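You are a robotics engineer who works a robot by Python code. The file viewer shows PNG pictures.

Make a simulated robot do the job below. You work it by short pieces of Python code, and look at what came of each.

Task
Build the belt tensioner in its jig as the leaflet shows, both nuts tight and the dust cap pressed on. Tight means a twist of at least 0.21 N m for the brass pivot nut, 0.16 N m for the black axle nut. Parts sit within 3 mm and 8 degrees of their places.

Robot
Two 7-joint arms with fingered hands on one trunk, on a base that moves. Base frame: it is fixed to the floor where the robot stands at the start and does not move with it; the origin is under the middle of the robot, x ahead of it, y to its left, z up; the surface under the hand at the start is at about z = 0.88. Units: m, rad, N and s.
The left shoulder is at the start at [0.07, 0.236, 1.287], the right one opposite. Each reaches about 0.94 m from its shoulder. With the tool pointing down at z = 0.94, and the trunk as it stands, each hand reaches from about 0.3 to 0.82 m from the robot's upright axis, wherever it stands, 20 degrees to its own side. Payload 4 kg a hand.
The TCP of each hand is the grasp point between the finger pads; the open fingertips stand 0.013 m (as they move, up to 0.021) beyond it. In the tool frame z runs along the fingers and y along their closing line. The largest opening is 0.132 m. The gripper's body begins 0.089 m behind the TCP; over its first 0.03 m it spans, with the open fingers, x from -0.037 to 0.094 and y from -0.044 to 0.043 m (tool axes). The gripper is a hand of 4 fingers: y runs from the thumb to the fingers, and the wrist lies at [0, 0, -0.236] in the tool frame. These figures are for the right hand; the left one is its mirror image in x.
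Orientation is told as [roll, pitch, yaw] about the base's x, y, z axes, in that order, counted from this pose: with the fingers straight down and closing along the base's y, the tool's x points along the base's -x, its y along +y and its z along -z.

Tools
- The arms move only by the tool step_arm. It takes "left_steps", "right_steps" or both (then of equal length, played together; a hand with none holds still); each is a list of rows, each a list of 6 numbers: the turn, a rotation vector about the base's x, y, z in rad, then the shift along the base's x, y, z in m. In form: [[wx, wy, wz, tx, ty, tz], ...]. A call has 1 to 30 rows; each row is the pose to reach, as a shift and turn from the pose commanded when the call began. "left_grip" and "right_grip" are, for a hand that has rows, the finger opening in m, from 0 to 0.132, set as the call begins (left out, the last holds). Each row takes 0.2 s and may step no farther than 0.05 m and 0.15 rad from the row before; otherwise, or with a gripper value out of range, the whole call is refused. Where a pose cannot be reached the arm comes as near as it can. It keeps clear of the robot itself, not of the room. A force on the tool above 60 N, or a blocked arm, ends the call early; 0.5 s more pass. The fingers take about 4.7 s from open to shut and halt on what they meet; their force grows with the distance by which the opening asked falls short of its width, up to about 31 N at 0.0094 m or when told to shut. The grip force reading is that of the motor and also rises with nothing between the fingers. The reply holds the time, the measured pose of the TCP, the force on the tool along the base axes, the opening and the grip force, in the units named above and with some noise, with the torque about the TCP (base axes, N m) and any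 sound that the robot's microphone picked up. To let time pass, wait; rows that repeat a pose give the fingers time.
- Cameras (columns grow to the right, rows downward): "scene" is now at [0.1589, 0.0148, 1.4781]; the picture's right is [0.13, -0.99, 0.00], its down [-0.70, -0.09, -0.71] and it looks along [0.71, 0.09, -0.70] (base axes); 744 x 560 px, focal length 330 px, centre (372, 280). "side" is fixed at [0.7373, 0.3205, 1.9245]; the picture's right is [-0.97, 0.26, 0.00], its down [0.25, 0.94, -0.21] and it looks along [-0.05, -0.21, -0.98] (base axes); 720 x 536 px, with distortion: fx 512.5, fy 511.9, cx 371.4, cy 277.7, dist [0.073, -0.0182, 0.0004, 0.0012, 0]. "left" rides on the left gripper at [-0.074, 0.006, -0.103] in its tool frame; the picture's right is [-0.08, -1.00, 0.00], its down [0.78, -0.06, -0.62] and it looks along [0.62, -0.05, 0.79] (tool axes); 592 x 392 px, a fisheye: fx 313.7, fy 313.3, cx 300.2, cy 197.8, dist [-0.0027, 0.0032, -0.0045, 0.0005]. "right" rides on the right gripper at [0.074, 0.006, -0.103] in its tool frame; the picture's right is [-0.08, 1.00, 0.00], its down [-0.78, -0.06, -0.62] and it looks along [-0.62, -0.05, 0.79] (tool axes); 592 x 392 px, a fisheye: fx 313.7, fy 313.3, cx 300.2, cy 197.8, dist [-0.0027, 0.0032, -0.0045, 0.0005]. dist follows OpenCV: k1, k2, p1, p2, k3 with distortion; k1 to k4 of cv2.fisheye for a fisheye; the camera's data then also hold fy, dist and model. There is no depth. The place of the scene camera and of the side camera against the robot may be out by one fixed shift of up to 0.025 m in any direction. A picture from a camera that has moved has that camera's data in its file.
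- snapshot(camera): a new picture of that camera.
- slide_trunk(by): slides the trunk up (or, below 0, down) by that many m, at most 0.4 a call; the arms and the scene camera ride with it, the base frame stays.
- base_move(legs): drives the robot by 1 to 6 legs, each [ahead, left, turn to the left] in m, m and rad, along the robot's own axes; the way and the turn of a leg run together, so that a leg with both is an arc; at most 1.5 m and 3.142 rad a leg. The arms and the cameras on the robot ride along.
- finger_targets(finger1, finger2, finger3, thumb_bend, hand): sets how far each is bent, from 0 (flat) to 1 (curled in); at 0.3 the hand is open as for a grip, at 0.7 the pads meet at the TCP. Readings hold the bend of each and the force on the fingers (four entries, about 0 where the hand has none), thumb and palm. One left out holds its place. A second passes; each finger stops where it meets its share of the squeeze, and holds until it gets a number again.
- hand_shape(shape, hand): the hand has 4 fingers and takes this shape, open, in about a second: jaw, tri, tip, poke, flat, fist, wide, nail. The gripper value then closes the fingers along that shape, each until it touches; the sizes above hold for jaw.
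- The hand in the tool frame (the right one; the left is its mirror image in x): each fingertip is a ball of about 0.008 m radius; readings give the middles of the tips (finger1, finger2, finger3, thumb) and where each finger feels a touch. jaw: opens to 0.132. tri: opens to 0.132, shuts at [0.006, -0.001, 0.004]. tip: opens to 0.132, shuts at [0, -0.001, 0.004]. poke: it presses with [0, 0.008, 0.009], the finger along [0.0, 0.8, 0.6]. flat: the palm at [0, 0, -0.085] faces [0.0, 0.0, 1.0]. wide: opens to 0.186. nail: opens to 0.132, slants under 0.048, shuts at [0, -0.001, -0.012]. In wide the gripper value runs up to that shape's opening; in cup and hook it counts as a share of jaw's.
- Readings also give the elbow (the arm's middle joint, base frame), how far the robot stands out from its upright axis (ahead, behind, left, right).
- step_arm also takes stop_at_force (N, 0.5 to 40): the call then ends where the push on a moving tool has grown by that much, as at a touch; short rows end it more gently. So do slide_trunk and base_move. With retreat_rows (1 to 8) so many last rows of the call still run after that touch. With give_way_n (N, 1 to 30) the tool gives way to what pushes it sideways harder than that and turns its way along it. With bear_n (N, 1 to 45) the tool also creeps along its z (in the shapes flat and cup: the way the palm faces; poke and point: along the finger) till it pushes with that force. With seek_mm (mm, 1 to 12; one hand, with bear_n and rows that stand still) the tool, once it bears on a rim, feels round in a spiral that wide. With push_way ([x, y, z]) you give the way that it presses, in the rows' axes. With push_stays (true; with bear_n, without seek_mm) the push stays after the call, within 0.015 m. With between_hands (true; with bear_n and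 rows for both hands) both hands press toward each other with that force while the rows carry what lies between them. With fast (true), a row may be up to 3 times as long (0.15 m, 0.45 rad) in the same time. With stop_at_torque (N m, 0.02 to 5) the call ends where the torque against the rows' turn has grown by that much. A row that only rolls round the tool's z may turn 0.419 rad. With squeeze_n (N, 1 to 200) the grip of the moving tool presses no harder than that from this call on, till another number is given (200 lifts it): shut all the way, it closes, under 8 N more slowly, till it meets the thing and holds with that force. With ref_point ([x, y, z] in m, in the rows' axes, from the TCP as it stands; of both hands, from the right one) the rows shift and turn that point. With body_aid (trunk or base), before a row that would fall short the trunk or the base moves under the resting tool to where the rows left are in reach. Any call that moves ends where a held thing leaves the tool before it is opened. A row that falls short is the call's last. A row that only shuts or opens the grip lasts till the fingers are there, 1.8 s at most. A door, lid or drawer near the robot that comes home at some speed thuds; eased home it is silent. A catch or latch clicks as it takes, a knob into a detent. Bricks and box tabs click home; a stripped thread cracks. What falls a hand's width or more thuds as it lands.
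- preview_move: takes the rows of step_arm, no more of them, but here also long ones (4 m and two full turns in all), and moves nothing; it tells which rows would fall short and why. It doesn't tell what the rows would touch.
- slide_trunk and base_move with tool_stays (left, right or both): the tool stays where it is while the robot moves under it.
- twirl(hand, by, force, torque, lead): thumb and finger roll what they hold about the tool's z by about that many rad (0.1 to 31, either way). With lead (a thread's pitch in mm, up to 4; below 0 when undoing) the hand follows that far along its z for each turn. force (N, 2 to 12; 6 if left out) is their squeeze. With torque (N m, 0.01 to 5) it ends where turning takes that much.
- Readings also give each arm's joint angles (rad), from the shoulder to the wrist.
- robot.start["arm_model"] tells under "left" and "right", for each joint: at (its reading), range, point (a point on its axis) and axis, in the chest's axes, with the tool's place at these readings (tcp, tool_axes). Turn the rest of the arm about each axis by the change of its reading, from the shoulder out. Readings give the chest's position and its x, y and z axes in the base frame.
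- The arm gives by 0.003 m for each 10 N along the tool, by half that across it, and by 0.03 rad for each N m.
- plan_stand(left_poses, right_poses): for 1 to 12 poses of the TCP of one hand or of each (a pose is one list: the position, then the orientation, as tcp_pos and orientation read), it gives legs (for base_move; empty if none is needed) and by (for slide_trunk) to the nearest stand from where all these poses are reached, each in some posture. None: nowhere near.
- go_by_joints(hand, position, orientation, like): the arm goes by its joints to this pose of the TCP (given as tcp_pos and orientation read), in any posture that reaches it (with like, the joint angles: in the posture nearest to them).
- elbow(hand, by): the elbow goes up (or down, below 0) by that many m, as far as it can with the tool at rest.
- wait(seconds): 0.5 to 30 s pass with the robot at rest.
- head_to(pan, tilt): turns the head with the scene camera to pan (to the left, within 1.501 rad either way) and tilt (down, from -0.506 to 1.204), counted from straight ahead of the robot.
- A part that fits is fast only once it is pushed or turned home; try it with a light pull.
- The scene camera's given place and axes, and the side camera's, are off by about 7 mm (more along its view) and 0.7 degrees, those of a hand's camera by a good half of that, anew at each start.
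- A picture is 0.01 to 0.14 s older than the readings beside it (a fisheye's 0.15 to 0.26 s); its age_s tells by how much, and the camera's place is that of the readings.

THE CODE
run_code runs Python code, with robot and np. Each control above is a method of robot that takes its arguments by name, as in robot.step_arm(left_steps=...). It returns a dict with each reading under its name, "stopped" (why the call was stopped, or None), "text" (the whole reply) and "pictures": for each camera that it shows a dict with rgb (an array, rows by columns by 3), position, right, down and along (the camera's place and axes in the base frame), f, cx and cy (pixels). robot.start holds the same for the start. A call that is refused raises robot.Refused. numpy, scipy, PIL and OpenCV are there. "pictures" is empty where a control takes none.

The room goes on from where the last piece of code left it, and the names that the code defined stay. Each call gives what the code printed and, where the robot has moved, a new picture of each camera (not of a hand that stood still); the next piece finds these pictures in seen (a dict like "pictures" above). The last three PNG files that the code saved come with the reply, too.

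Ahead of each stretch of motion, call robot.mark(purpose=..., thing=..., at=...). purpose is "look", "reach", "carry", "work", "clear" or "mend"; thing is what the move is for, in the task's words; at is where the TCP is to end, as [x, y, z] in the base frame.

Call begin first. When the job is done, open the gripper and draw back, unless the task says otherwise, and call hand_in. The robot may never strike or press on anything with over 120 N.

Request:
begin()

```text
The code runs in /workdir/runs/start0.
time_s: 0.0
left_tcp_pos: [0.4149, 0.3704, 1.1385]
left_orientation: [0.001, 0.002, 0.0]
left_contact_force: [-0.9, 0.3, 0.9]
left_wrist_torque: [-0.01, -0.01, 0.0]
left_finger_gap: 0.1317
left_gripper_force: 0.1
left_shape: jaw
left_bend: [0.3, 0.3, 0.3, 0.3]
left_finger forces: [0.1, 0.0, 0.0, 0.1, 0.0, 0.1]
left_fingertips: [[-0.0232, 0.0738, 0.0051], [-0.0005, 0.0737, 0.0048], [0.0233, 0.0738, 0.0047], [0.0004, -0.0763, 0.0034]]
left_joint angles: [-0.182, 2.339, 0.267, 2.155, -1.103, 0.613, -2.227]
left_elbow: [0.1431, 0.4774, 1.5236]
right_tcp_pos: [0.4725, -0.1141, 1.1897]
right_orientation: [-0.002, 0.002, 0.0]
right_contact_force: [-0.3, 0.4, -0.6]
right_wrist_torque: [0.01, 0.01, -0.01]
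right_finger_gap: 0.1317
right_gripper_force: 0.1
right_shape: jaw
right_bend: [0.3, 0.3, 0.3, 0.3]
right_finger forces: [0.0, 0.0, 0.1, 0.0, 0.1, 0.1]
right_fingertips: [[0.0228, 0.0741, 0.0047], [0.0003, 0.0741, 0.0053], [-0.023, 0.0742, 0.005], [0.0004, -0.0749, 0.0044]]
right_joint angles: [2.304, 0.468, -1.847, 1.864, -1.461, 0.637, 1.342]
right_elbow: [0.3172, -0.3671, 1.5004]
trunk travel left (down, up): [-0.766, 0.174]
robot x, y, heading: [-0.0017, -0.0026, -0.003]
stands out: [0.522, 0.288, 0.565, 0.434]
chest position: [0.0034, 0.0008, 1.2873]
chest axes: [[1.0, 0.0, -0.0029], [0.0, 1.0, -0.0009], [0.0029, 0.0009, 1.0]]
head pan, tilt: [0.129, 0.775]
at 0 s; pictures: scene, right, left, side
```

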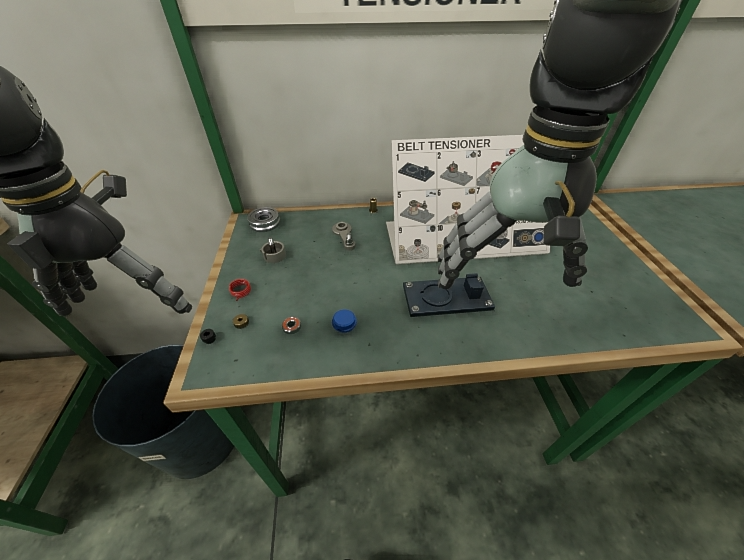

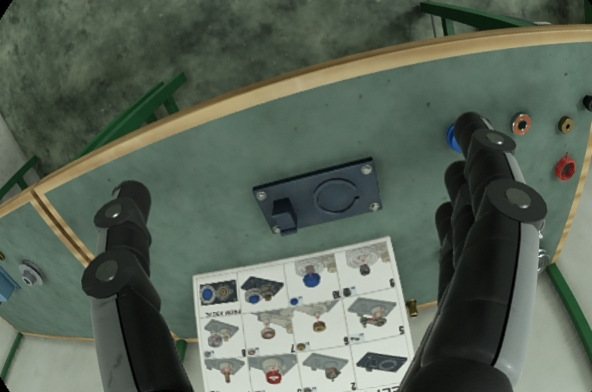

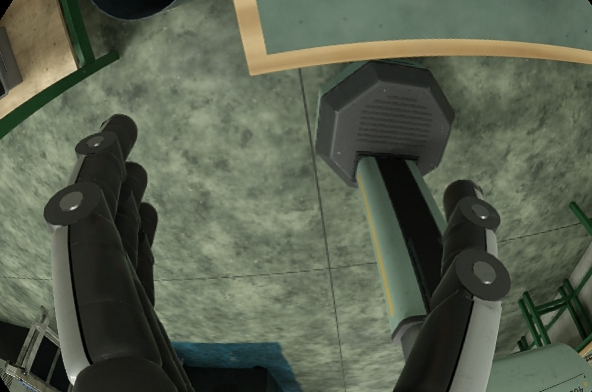

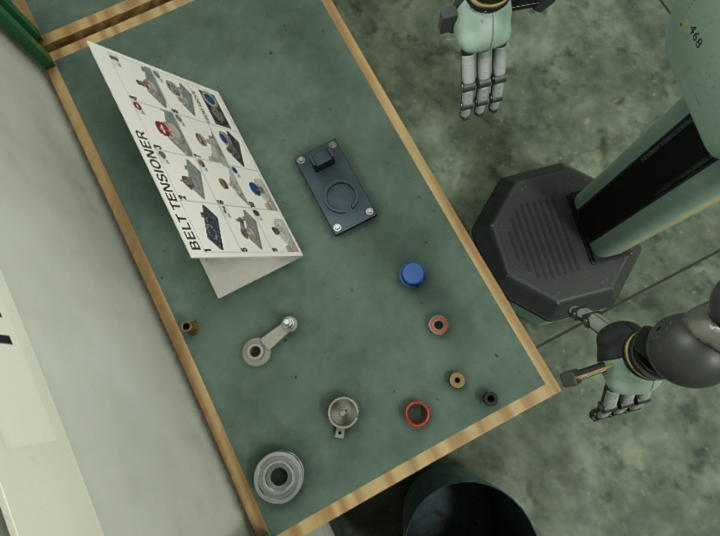

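```python
import cv2, os
from PIL import Image
print(os.getcwd(), os.listdir('.'))
S=robot.start
print({k:v for k,v in S.items() if k not in('pictures','text')})
for k,p in S['pictures'].items():
    print(k,{a:b for a,b in p.items() if a!='rgb'})
def crop(p,box,s,name):
    im=p['rgb'] if isinstance(p,dict) else p
    x0,y0,x1,y1=box
    c=cv2.resize(im[y0:y1,x0:x1],None,fx=s,fy=s,interpolation=cv2.INTER_CUBIC)
    Image.fromarray(c).save(name); return c
P=S['pictures']
crop(P['scene'],(380,125,570,275),6,'a.png')
c=crop(P['right'],(180,225,430,392),5,'b.png'); Image.fromarray(c[::-1,::-1]).save('b.png')
crop(P['side'],(160,240,520,520),4,'c.png')
```

```text
/workdir/runs/start0 ['now.json', '.link', '.new', '.mark', '.shown', 'printed.txt', 'pics']
{'stopped': None, 'time_s': 0.0, 'left_tcp_pos': [0.4149, 0.3704, 1.1385], 'left_orientation': [0.001, 0.002, 0.0], 'left_contact_force': [-0.9, 0.3, 0.9], 'left_wrist_torque': [-0.01, -0.01, 0.0], 'left_finger_gap': 0.1317, 'left_gripper_force': 0.1, 'left_shape': 'jaw', 'left_bend': [0.3, 0.3, 0.3, 0.3], 'left_finger forces': [0.1, 0.0, 0.0, 0.1, 0.0, 0.1], 'left_fingertips': [[-0.0232, 0.0738, 0.0051], [-0.0005, 0.0737, 0.0048], [0.0233, 0.0738, 0.0047], [0.0004, -0.0763, 0.0034]], 'left_joint angles': [-0.182, 2.339, 0.267, 2.155, -1.103, 0.613, -2.227], 'left_elbow': [0.1431, 0.4774, 1.5236], 'right_tcp_pos': [0.4725, -0.1141, 1.1897], 'right_orientation': [-0.002, 0.002, 0.0], 'right_contact_force': [-0.3, 0.4, -0.6], 'right_wrist_torque': [0.01, 0.01, -0.01], 'right_finger_gap': 0.1317, 'right_gripper_force': 0.1, 'right_shape': 'jaw', 'right_bend': [0.3, 0.3, 0.3, 0.3], 'right_finger forces': [0.0, 0.0, 0.1, 0.0, 0.1, 0.1], 'right_fingertips': [[0.0228, 0.0741, 0.0047], [0.0003, 0.0741, 0.0053], [-0.023, 0.0742, 0.005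], [0.0004, -0.0749, 0.0044]], 'right_joint angles': [2.304, 0.468, -1.847, 1.864, -1.461, 0.637, 1.342], 'right_elbow': [0.3172, -0.3671, 1.5004], 'trunk travel left (down, up)': [-0.766, 0.174], 'robot x, y, heading': [-0.0017, -0.0026, -0.003], 'stands out': [0.522, 0.288, 0.565, 0.434], 'chest position': [0.0034, 0.0008, 1.2873], 'chest axes': [[1.0, 0.0, -0.0029], [0.0, 1.0, -0.0009], [0.0029, 0.0009, 1.0]], 'head pan, tilt': [0.129, 0.775], 'arm_model': {'left': {'at': [-0.18099, 2.33857, 0.26651, 2.15601, -1.10392, 0.61279, -2.22617], 'range': [[-1.15192, 2.96706], [-0.40143, 2.56563], [-2.56563, 2.56563], [0.03491, 2.51327], [-1.46608, 1.46608], [-2.00713, 2.00713], [-3.00197, 3.00197]], 'point': [[0.0663, 0.1611, 0.0006], [0.0663, 0.2344, 0.0007], [0.0791, 0.3093, 0.072], [0.1398, 0.4784, 0.2388], [0.3707, 0.34, 0.1547], [0.4067, 0.3676, 0.0907], [0.407, 0.3677, 0.0357]], 'axis': [[0.0, -1.0, -0.0009], [0.9842, 0.0002, -0.1771], [-0.123, -0.7189, -0.6842], [0.1362, 0.6706, -0.7292], [-0.6455, -0.4982, -0.5789], [-0.6097, 0.7926, -0.0023], [-0.005, -0.001, 1.0]], 'slides': [False, False, False, False, False, False, False], 'tcp': [0.4079, 0.3678, -0.1456], 'tool_axes': [[-1.0, -0.0003, -0.005], [-0.0003, 1.0, 0.001], [0.005, 0.001, -1.0]]}, 'right': {'at': [2.30314, 0.46792, -1.84569, 1.86454, -1.46049, 0.63774, 1.34146], 'range': [[-1.15192, 2.96706], [-0.40143, 2.56563], [-2.56563, 2.56563], [0.03491, 2.51327], [-1.46608, 1.46608], [-2.00713, 2.00713], [-3.00197, 3.00197]], 'point': [[0.0663, -0.1634, 0.0003], [0.0663, -0.2366, 0.0003], [0.1352, -0.2837, 0.0626], [0.312, -0.3665, 0.2109], [0.4179, -0.1053, 0.2055], [0.4637, -0.1159, 0.1426], [0.464, -0.1159, 0.0876]], 'axis': [[0.0, -1.0, -0.0009], [0.6708, 0.0006, -0.7417], [0.662, -0.4515, 0.5983], [-0.5548,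 0.2416, 0.7961], [0.7796, -0.1834, 0.5989], [0.2278, 0.9737, 0.0016], [0.0046, 0.0006, -1.0]], 'slides': [False, False, False, False, False, False, False], 'tcp': [0.4648, -0.1158, -0.0937], 'tool_axes': [[-1.0, 0.0005, -0.0046], [0.0005, 1.0, 0.0006], [0.0046, 0.0006, -1.0]]}}}
scene {'position': array([0.1589, 0.0148, 1.4781]), 'right': array([ 1.285e-01, -9.917e-01,  5.000e-04]), 'down': array([-0.6958, -0.0905, -0.7125]), 'along': array([ 0.7067,  0.0912, -0.7017]), 'f': 330.4, 'cx': 372.0, 'cy': 280.0, 'age_s': 0.039}
right {'position': array([ 0.3975, -0.1082,  1.2928]), 'right': array([ 7.76e-02,  9.97e-01, -3.00e-04]), 'down': array([ 0.786 , -0.061 ,  0.6153]), 'along': array([ 0.6133, -0.048 , -0.7883]), 'f': 313.7, 'cx': 300.2, 'cy': 197.8, 'fy': 313.3, 'dist': array([-0.0027,  0.0032, -0.0045,  0.0005]), 'model': 'fisheye', 'age_s': 0.244}
left {'position': array([0.4888, 0.3762, 1.2409]), 'right': array([ 0.078 , -0.997 ,  0.0023]), 'down': array([-0.7853, -0.06  ,  0.6162]), 'along': array([-0.6142, -0.0498, -0.7876]), 'f': 313.7, 'cx': 300.2, 'cy': 197.8, 'fy': 313.3, 'dist': array([-0.0027,  0.0032, -0.0045,  0.0005]), 'model': 'fisheye', 'age_s': 0.245}
side {'position': array([0.7373, 0.3205, 1.9245]), 'right': array([-0.9668,  0.2556,  0.    ]), 'down': array([ 0.2497,  0.9444, -0.2137]), 'along': array([-0.0546, -0.2066, -0.9769]), 'f': 512.5, 'cx': 371.4, 'cy': 277.7, 'fy': 511.9, 'dist': array([ 0.073 , -0.0182,  0.0004,  0.0012,  0.    ]), 'model': 'radial', 'age_s': 0.041}
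at 0 s; pictures: a.png, b.png, c.png
```

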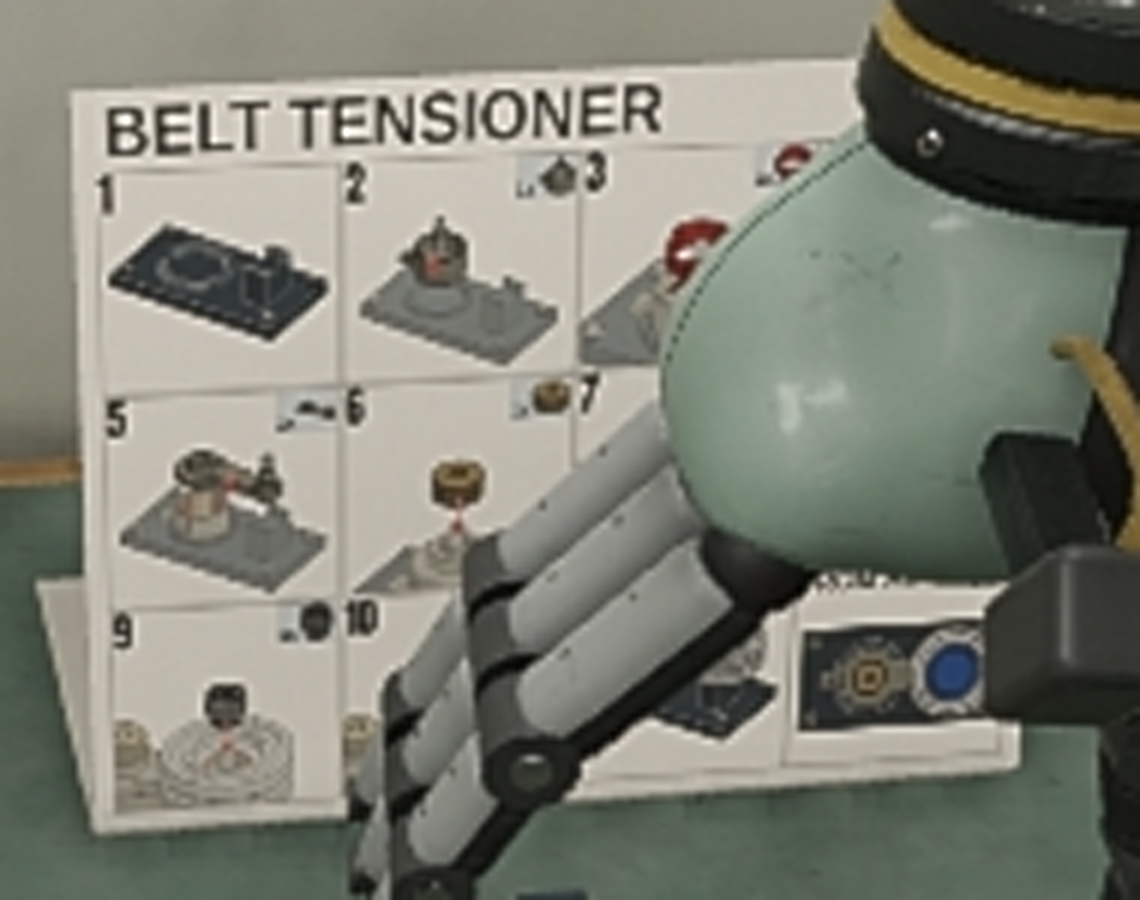

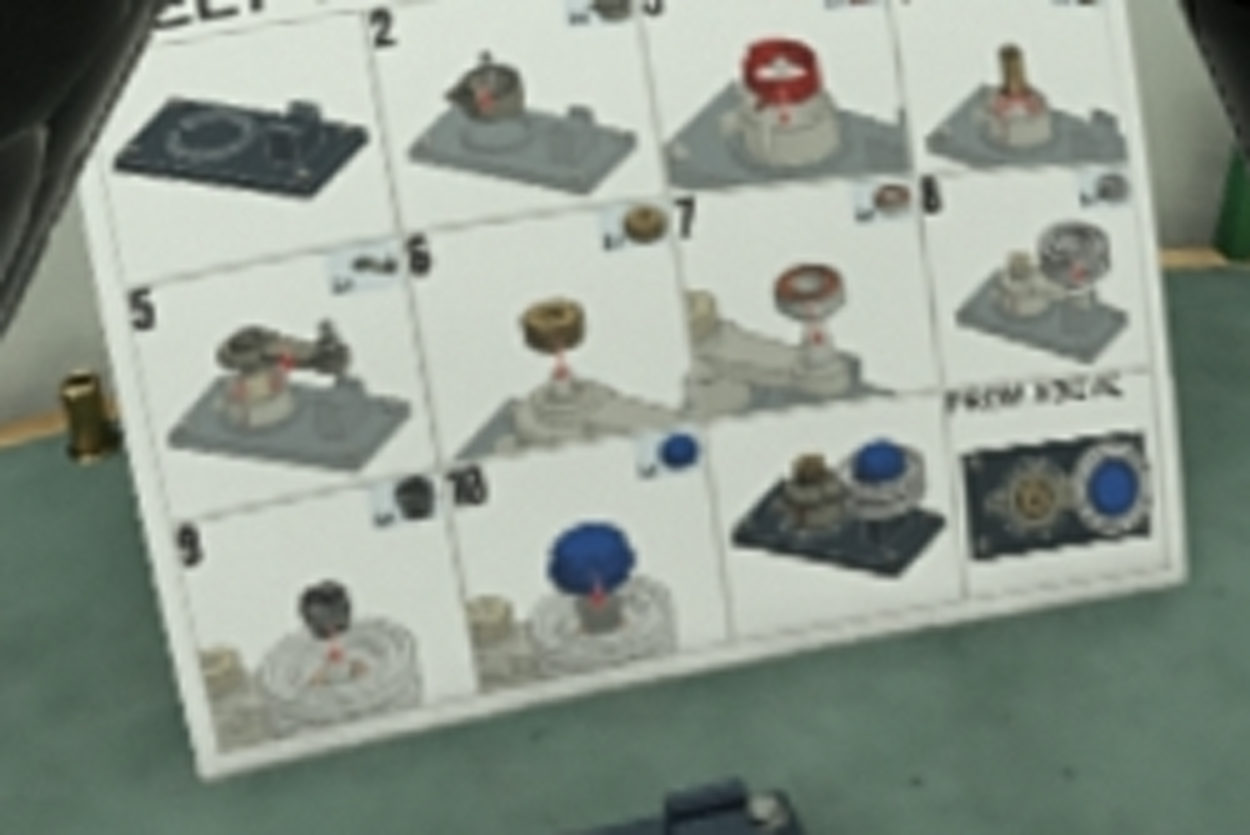

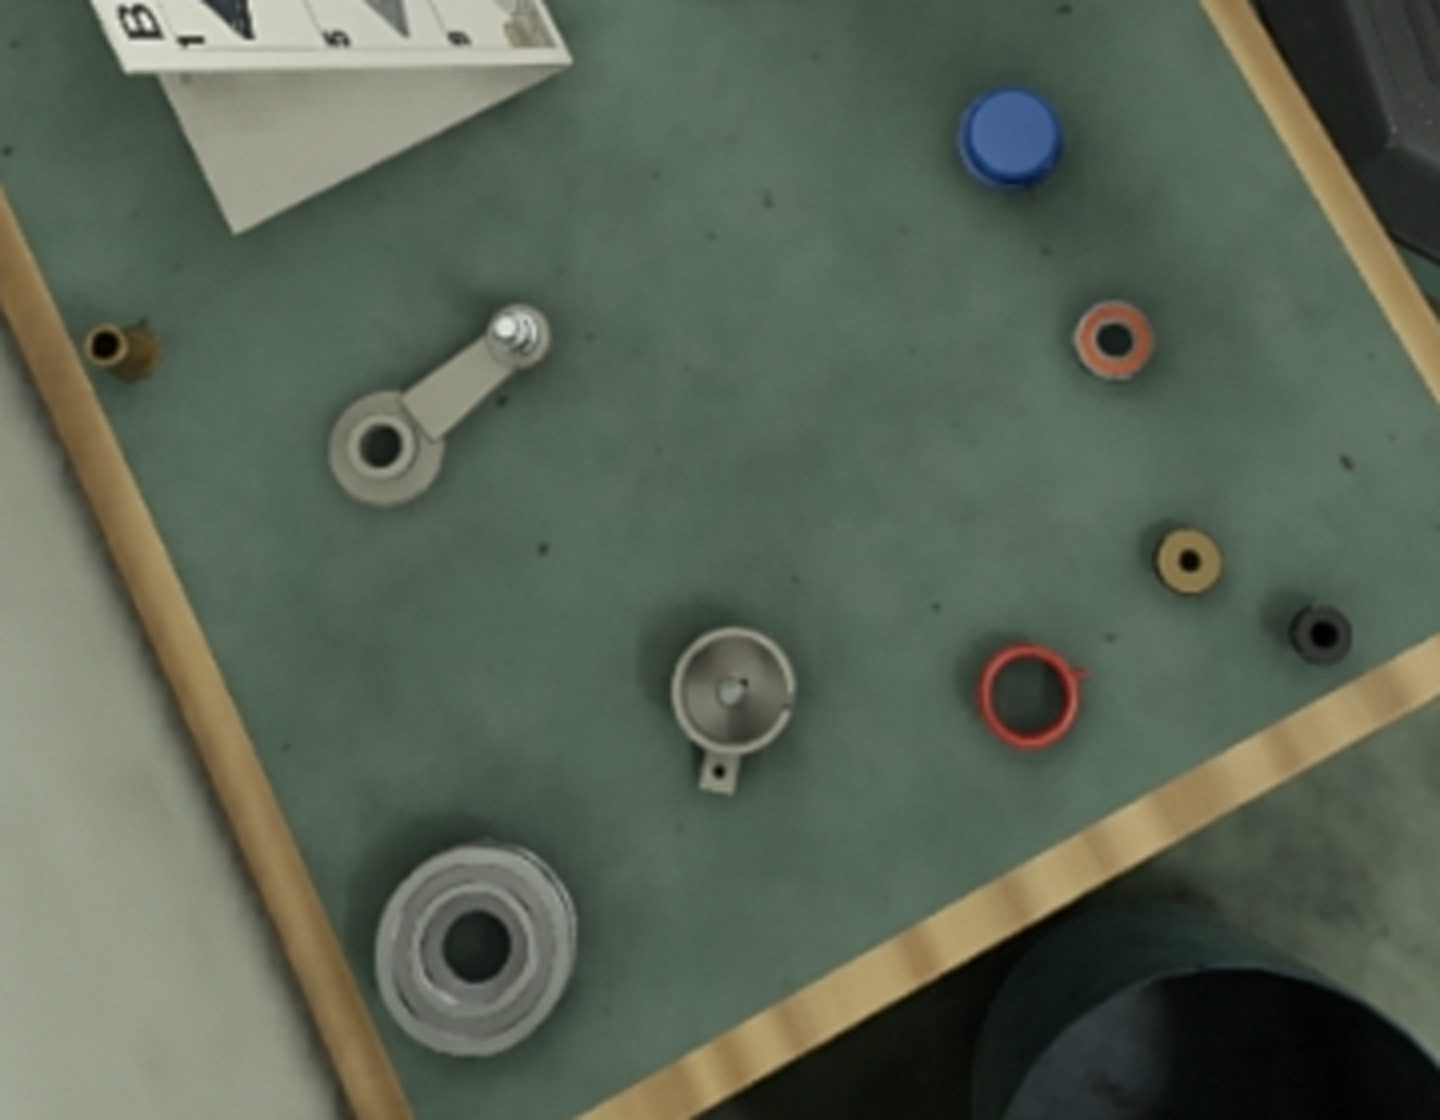

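```python
def snap(cam,n=1):
    ims=[];p=None
    for i in range(n):
        r=robot.snapshot(camera=cam); p=dict(r['pictures'][cam]); ims.append(p['rgb'].astype(np.float32))
    p['rgb']=np.clip(np.mean(ims,0)+.5,0,255).astype(np.uint8)
    return p
def K(p): return np.array([[p['f'],0,p['cx']],[0,p.get('fy',p['f']),p['cy']],[0,0,1.]])
def Rc(p): return np.array([p['right'],p['down'],p['along']])
def ray(p,uv):
    uv=np.array(uv,float).reshape(-1,1,2)
    m=p.get('model')
    if m=='fisheye': n=cv2.fisheye.undistortPoints(uv,K(p),np.array(p['dist'],float))
    elif m: n=cv2.undistortPoints(uv,K(p),np.array(p['dist'],float))
    else: n=cv2.undistortPoints(uv,K(p),None)
    n=np.c_[n.reshape(-1,2),np.ones(len(n))]
    d=n@Rc(p); return d/np.linalg.norm(d,axis=1,keepdims=True)
def onz(p,uv,z):
    d=ray(p,uv); o=np.array(p['position']); r=o+d*((z-o[2])/d[:,2])[:,None]
    return r[0] if len(r)==1 else r
def proj(p,X):
    X=np.array(X,float).reshape(-1,3); c=(X-p['position'])@Rc(p).T
    m=p.get('model')
    if m=='fisheye': u,_=cv2.fisheye.projectPoints(c.reshape(-1,1,3),np.zeros(3),np.zeros(3),K(p),np.array(p['dist'],float))
    else: u,_=cv2.projectPoints(c,np.zeros(3),np.zeros(3),K(p),np.array(p['dist'],float) if m else None)
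    u=u.reshape(-1,2); return u[0] if len(u)==1 else u
def tri(obs):
    A=np.zeros((3,3));b=np.zeros(3)
    for p,uv in obs:
        d=ray(p,uv)[0];M=np.eye(3)-np.outer(d,d);A+=M;b+=M@p['position']
    X=np.linalg.solve(A,b)
    return X,[np.linalg.norm(np.cross(X-p['position'],ray(p,uv)[0])) for p,uv in obs]
np.set_printoptions(precision=4,suppress=True,linewidth=150)
sc0=snap('scene',10); sd0=snap('side',10); r0=snap('right',10)
def gcrop(p,box,s,name,step=10,gamma=1.0):
    im=p['rgb'] if isinstance(p,dict) else p
    x0,y0,x1,y1=box
    c=cv2.resize(im[y0:y1,x0:x1],None,fx=s,fy=s,interpolation=cv2.INTER_CUBIC)
    if gamma!=1: c=(255*(c/255.)**gamma).astype(np.uint8)
    c=np.ascontiguousarray(c)
    for x in range((x0//step+1)*step,x1,step):
        X=int((x-x0+.5)*s); cv2.line(c,(X,0),(X,8),(255,255,0),1); cv2.putText(c,str(x),(X-12,20),0,.4,(255,255,0),1)
    for y in range((y0//step+1)*step,y1,step):
        Y=int((y-y0+.5)*s); cv2.line(c,(0,Y),(8,Y),(255,255,0),1); cv2.putText(c,str(y),(10,Y+4),0,.4,(255,255,0),1)
    if name: Image.fromarray(c).save(name)
    return c
gcrop(sc0,(190,185,390,355),7,'a.png',gamma=.8)
gcrop(r0,(240,145,395,250),9,'b.png',gamma=.7)
gcrop(sd0,(280,125,390,245),9,'c.png',gamma=.7)
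print(robot.snapshot(camera='side')['text'][:300])
```

```text
taken
at 0 s; pictures: a.png, b.png, c.png
```

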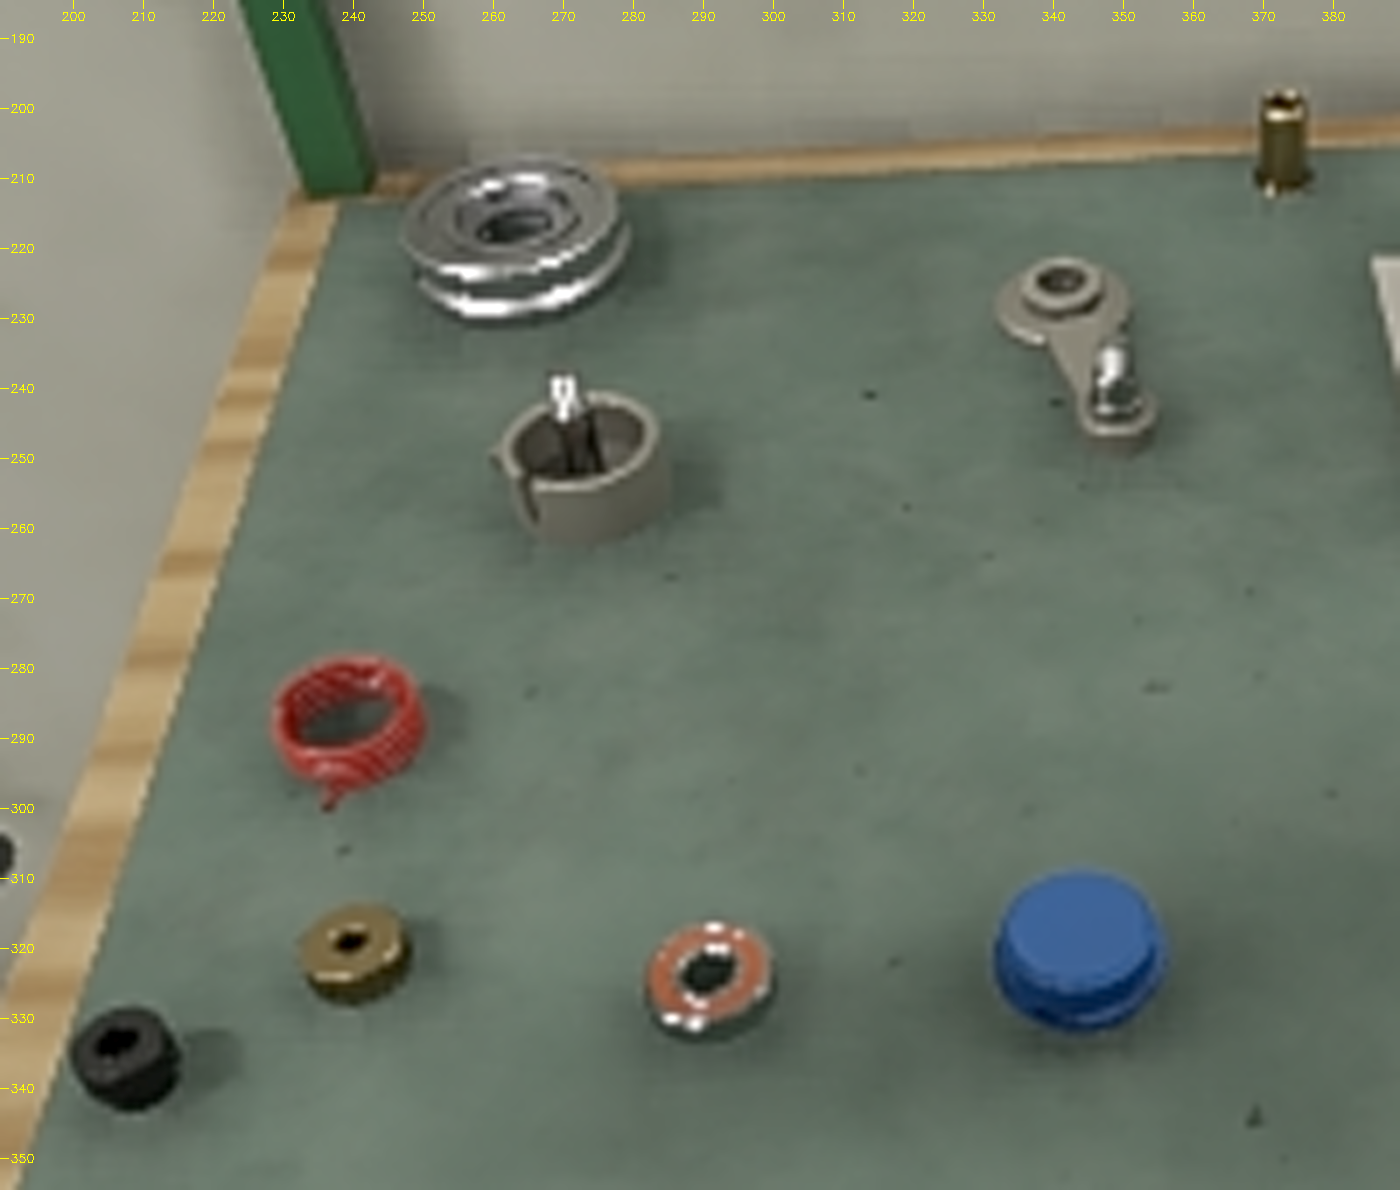

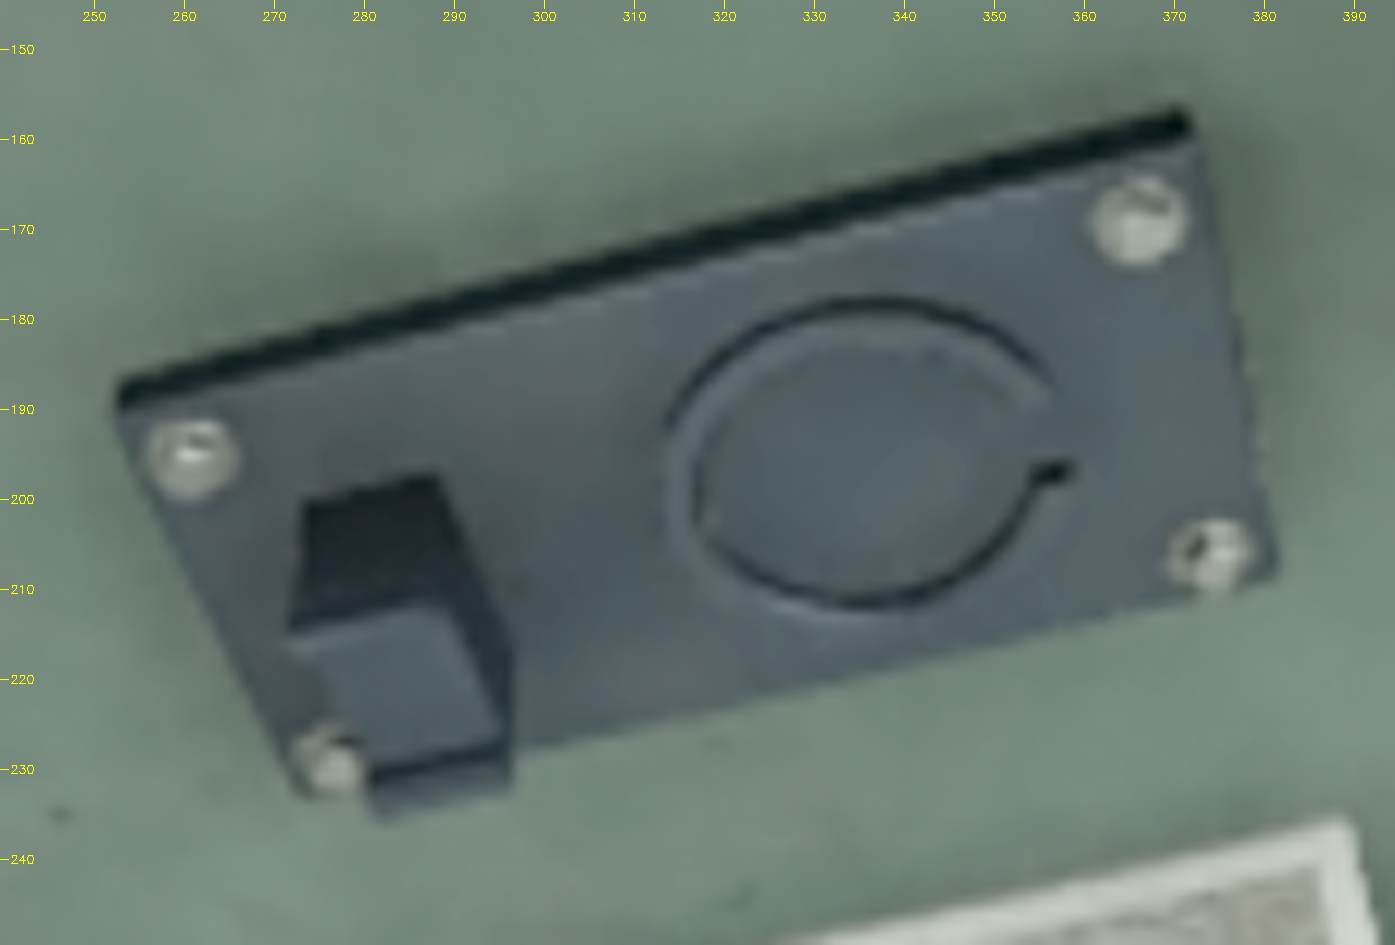

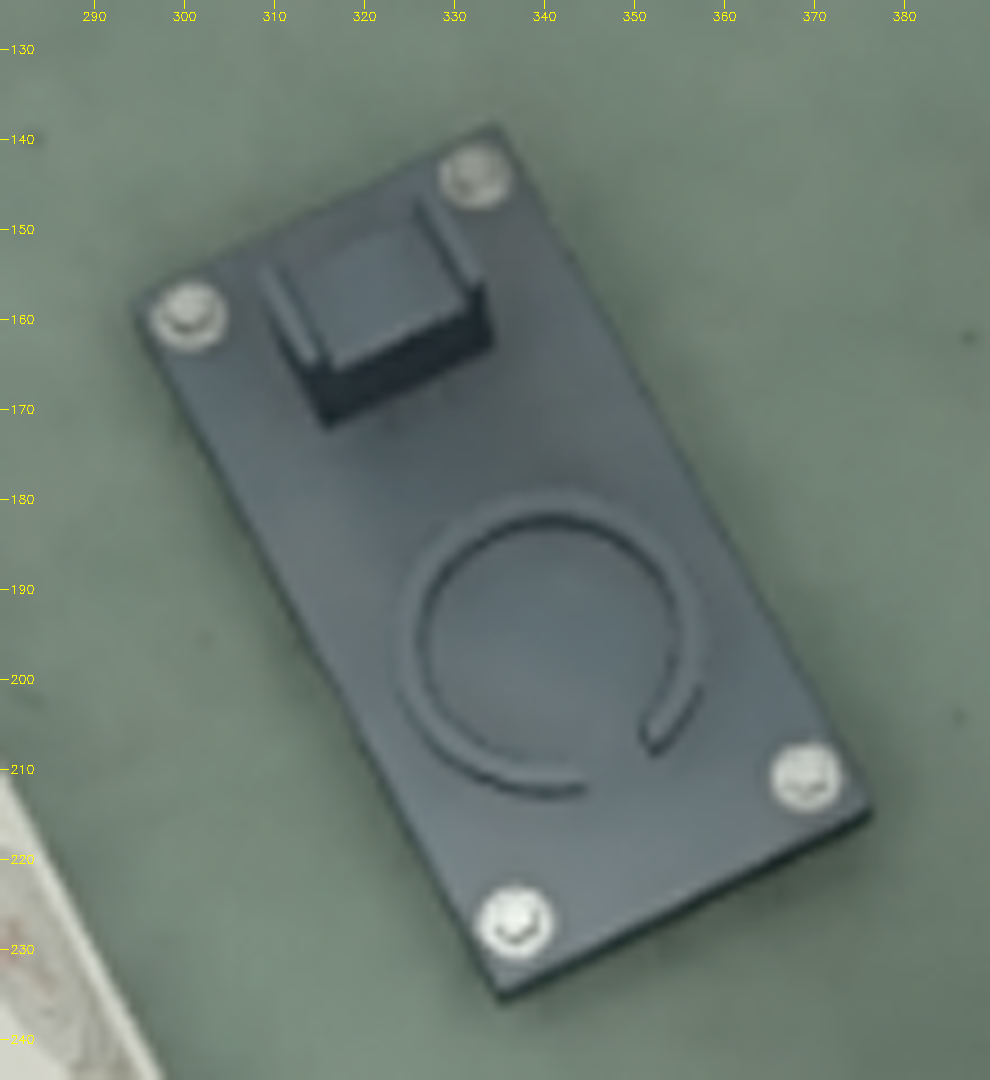

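```python
gcrop(sc0,(395,262,505,325),12,'a.png',gamma=.7)
gcrop(r0,(430,85,592,200),8,'b.png',gamma=.8)
c=crop(r0,(180,225,430,392),6,'c.png'); Image.fromarray(c[::-1,::-1]).save('c.png')
sideuv=lambda x,y:(160+x/4-.5,240+y/4-.5)
scuv=lambda x,y:(190+x/7-.5,185+y/7-.5)
pairs={'cap':((1014,134),(1080,925)),'bear':((1114,340),(709,972)),'brass':((1189,561),(350,941)),'black':((1323,634),(116,1044)),'spring':((1028,697),(347,705)),'hous_rim':((733,691),(580,440)),'stud':((731,692),(564,382)),'pulley':((477,948),(512,213)),'armhub':((381,446),(1061,280)),'axle':((505,327),(1111,352)),'bush':((104,345),(1281,103)),'dot1':((543,548),(870,395)),'dot2':((1346,462),(0,0)),'dot3':((1110,637),(344,850)),'dot4':((1065,9),(1255,1117)),'dot5':((502,401),(1057,402)),'dot6':((768,199),(1157,687))}
for k,(a,b) in pairs.items():
    print(k,tri([(sd0,sideuv(*a)),(sc0,scuv(*b))]))
for a,b in [((332.3,144),(260.8,195.5)),((369,210.8),(366,169)),((336.8,227),(374,206.3)),((300.5,159.7),(276,229))]:
    print(tri([(sd0,a),(r0,b)]))
```

```text
cap (array([0.597 , 0.1268, 0.9285]), [np.float64(0.005391745881732178), np.float64(0.005391745881732174)])
bear (array([0.575 , 0.2377, 0.9155]), [np.float64(0.0064541831173940455), np.float64(0.0064541831173940715)])
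brass (array([0.5703, 0.349 , 0.9185]), [np.float64(0.007033106409625007), np.float64(0.007033106409624984)])
black (array([0.52  , 0.3966, 0.9253]), [np.float64(0.007221262122199786), np.float64(0.007221262122199716)])
spring (array([0.6629, 0.3892, 0.9233]), [np.float64(0.006512447805961978), np.float64(0.006512447805962084)])
hous_rim (array([0.7957, 0.3517, 0.9353]), [np.float64(0.00714617237118582), np.float64(0.00714617237118589)])
stud (array([0.7949, 0.3513, 0.963 ]), [np.float64(0.007249308110428188), np.float64(0.007249308110428256)])
pulley (array([0.9332, 0.4292, 0.9379]), [np.float64(0.007187589657856954), np.float64(0.007187589657857035)])
armhub (array([0.9329, 0.198 , 0.926 ]), [np.float64(0.006775291305895293), np.float64(0.006775291305895247)])
axle (array([0.8599, 0.1618, 0.9474]), [np.float64(0.007771809495189164), np.float64(0.007771809495189193)])
bush (array([1.0443, 0.121 , 0.9488]), [np.float64(0.006999833750596527), np.float64(0.006999833750596484)])
dot1 (array([0.8706, 0.2642, 0.9078]), [np.float64(0.007158181735199204), np.float64(0.007158181735199349)])
dot2 (array([0.5625, 0.3251, 1.2405]), [np.float64(0.0083029297551818), np.float64(0.008302929755181682)])
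dot3 (array([0.6154, 0.3741, 0.9059]), [np.float64(0.007180682079782796), np.float64(0.007180682079782759)])
dot4 (array([0.5505, 0.0661, 0.9061]), [np.float64(0.006085667928862091), np.float64(0.006085667928862026)])
dot5 (array([0.8747, 0.1894, 0.9086]), [np.float64(0.006586163793525635), np.float64(0.006586163793525798)])
dot6 (array([0.7232, 0.1241, 0.9068]), [np.float64(0.006289025711702432), np.float64(0.006289025711702379)])
(array([ 0.6859, -0.1941,  0.9127]), [np.float64(0.00295930350386071), np.float64(0.0029593035038605344)])
(array([ 0.6486, -0.032 ,  0.9119]), [np.float64(0.0008693424165544092), np.float64(0.0008693424165543623)])
(array([ 0.7219, -0.0152,  0.9109]), [np.float64(0.0009718111306480204), np.float64(0.0009718111306482132)])
(array([ 0.7601, -0.179 ,  0.91  ]), [np.float64(0.0017166821734173599), np.float64(0.0017166821734174666)])
at 0 s; pictures: a.png, b.png, c.png
```

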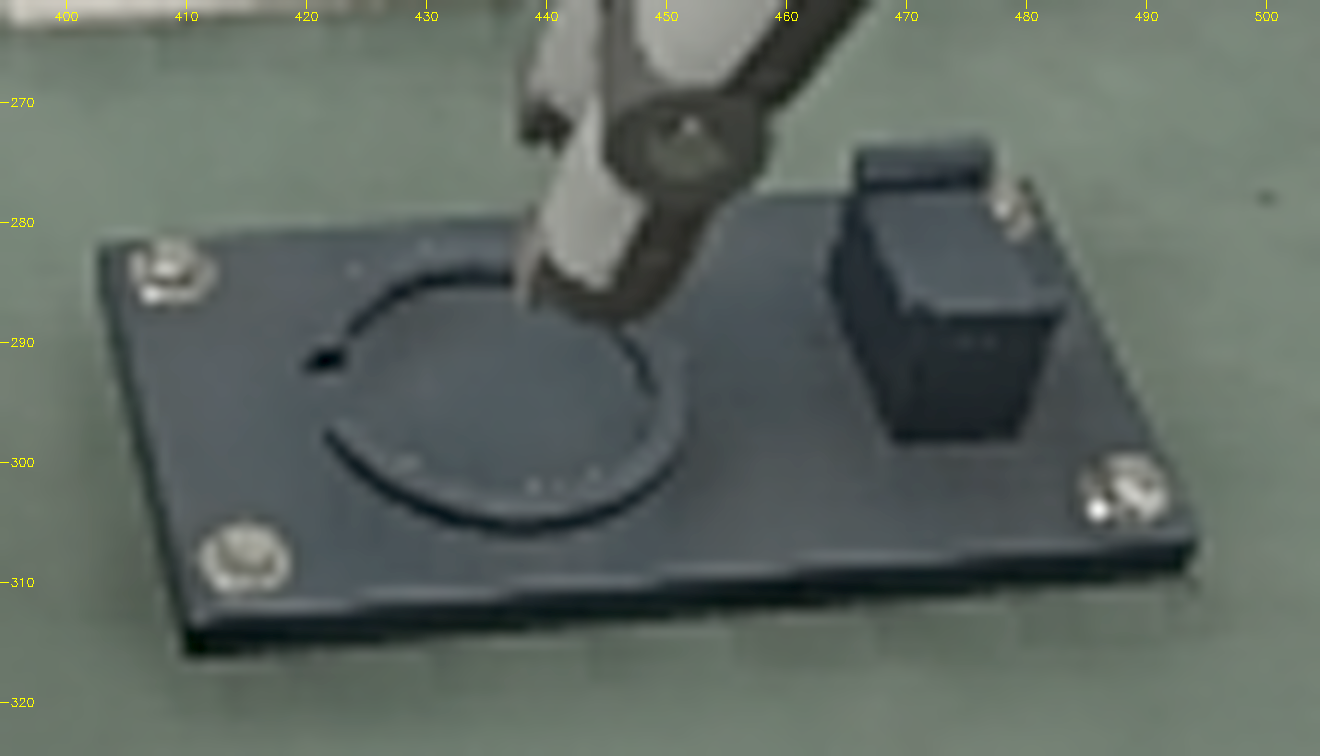

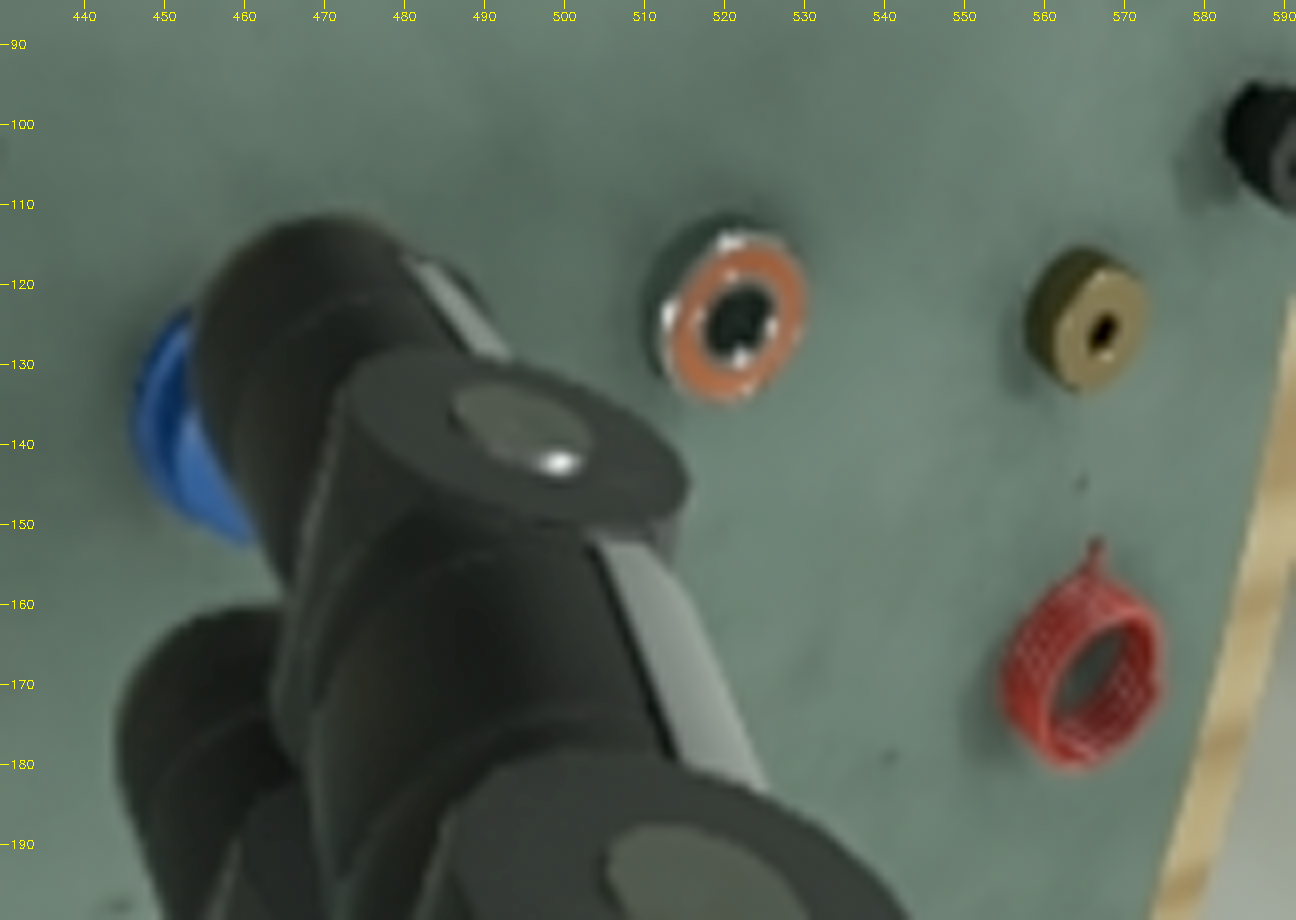

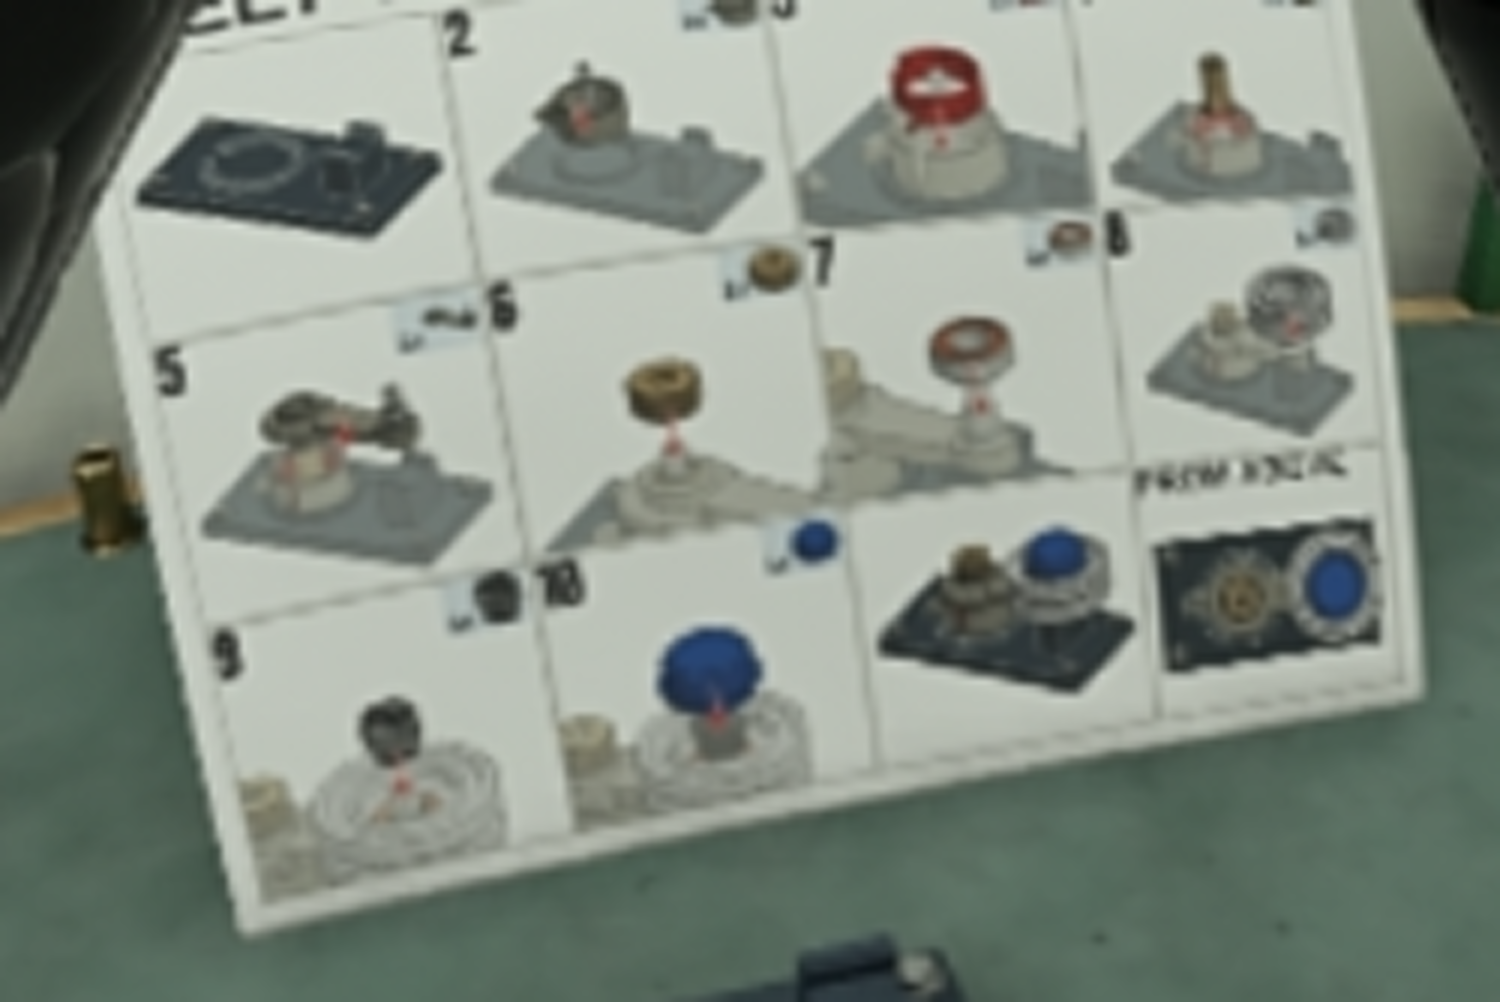

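```python
from scipy.spatial.transform import Rotation as Ro
R0=np.diag([-1.,1,-1])
def Rtool(o): return Ro.from_euler('xyz',o).as_matrix()@R0
def tips(r,h): return np.array(r[h+'_tcp_pos'])+np.array(r[h+'_fingertips'])@Rtool(r[h+'_orientation']).T
def overlay(p,box,s,name,pts=(),curves=(),gamma=.7,step=10):
    c=gcrop(p,box,s,None,gamma=gamma,step=step)
    f=lambda u:((np.array(u).reshape(-1,2)-box[:2]+.5)*s)
    for X in pts:
        u=f(proj(p,X))[0]; cv2.drawMarker(c,(int(u[0]),int(u[1])),(255,0,255),0,9,1)
    for C in curves:
        for u in f(proj(p,C)): cv2.circle(c,(int(round(u[0])),int(round(u[1]))),1,(0,255,255),-1)
    if name: Image.fromarray(c).save(name)
    return c
def circ(c,r,n=60,ax=(0,0,1)):
    ax=np.array(ax,float);ax/=np.linalg.norm(ax);a=np.cross([0,1,0.01],ax);a/=np.linalg.norm(a);b=np.cross(ax,a)
    t=np.linspace(0,2*np.pi,n,endpoint=False); return np.array(c)+r*(np.outer(np.cos(t),a)+np.outer(np.sin(t),b))
def ball(p,c,r=.008): return circ(c,r,30,np.array(c)-p['position'])
T=np.r_[tips(S,'left'),tips(S,'right')]
l0=snap('left',6)
a=overlay(sd0,(430,0,720,450),3,None,curves=[ball(sd0,t) for t in T],step=20)
Image.fromarray(a).save('a.png')
overlay(sc0,(0,200,620,340),3,'b.png',curves=[ball(sc0,t) for t in T],step=20)
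a=overlay(r0,(0,80,592,300),3,None,curves=[ball(r0,t) for t in T[4:]],step=20)
b=overlay(l0,(0,80,592,300),3,None,curves=[ball(l0,t) for t in T[:4]],step=20)
Image.fromarray(np.r_[a,b]).save('c.png')
for n,a,b in [('leafBL',(302,255.5),(395.5,263.5)),('leafTL',(191.5,257.5),(391.7,140)),('leafRearL',(218.5,298),(385.3,221)),('tabFL',(561,390),(165,403))]:
    print(n,tri([(sd0,a),(sc0,b)]))
print(onz(sd0,[(561,390),(330,0),(255,536),(45,70)],.9))
```

```text
leafBL (array([0.804 , 0.0307, 0.909 ]), [np.float64(0.00624240823046363), np.float64(0.006242408230463495)])
leafTL (array([0.9488, 0.0655, 1.1674]), [np.float64(0.004853410222226392), np.float64(0.00485341022222632)])
leafRearL (array([0.9832, 0.0754, 0.9148]), [np.float64(0.006287670452383877), np.float64(0.006287670452383739)])
tabFL (array([0.3805, 0.4152, 0.9011]), [np.float64(0.00489524949267245), np.float64(0.0048952494926725295)])
[[ 0.3836  0.4116  0.9   ]
 [ 0.606  -0.5458  0.9   ]
 [ 1.0066  0.5131  0.9   ]
 [ 1.2472 -0.524   0.9   ]]
at 0 s; pictures: a.png, b.png, c.png
```

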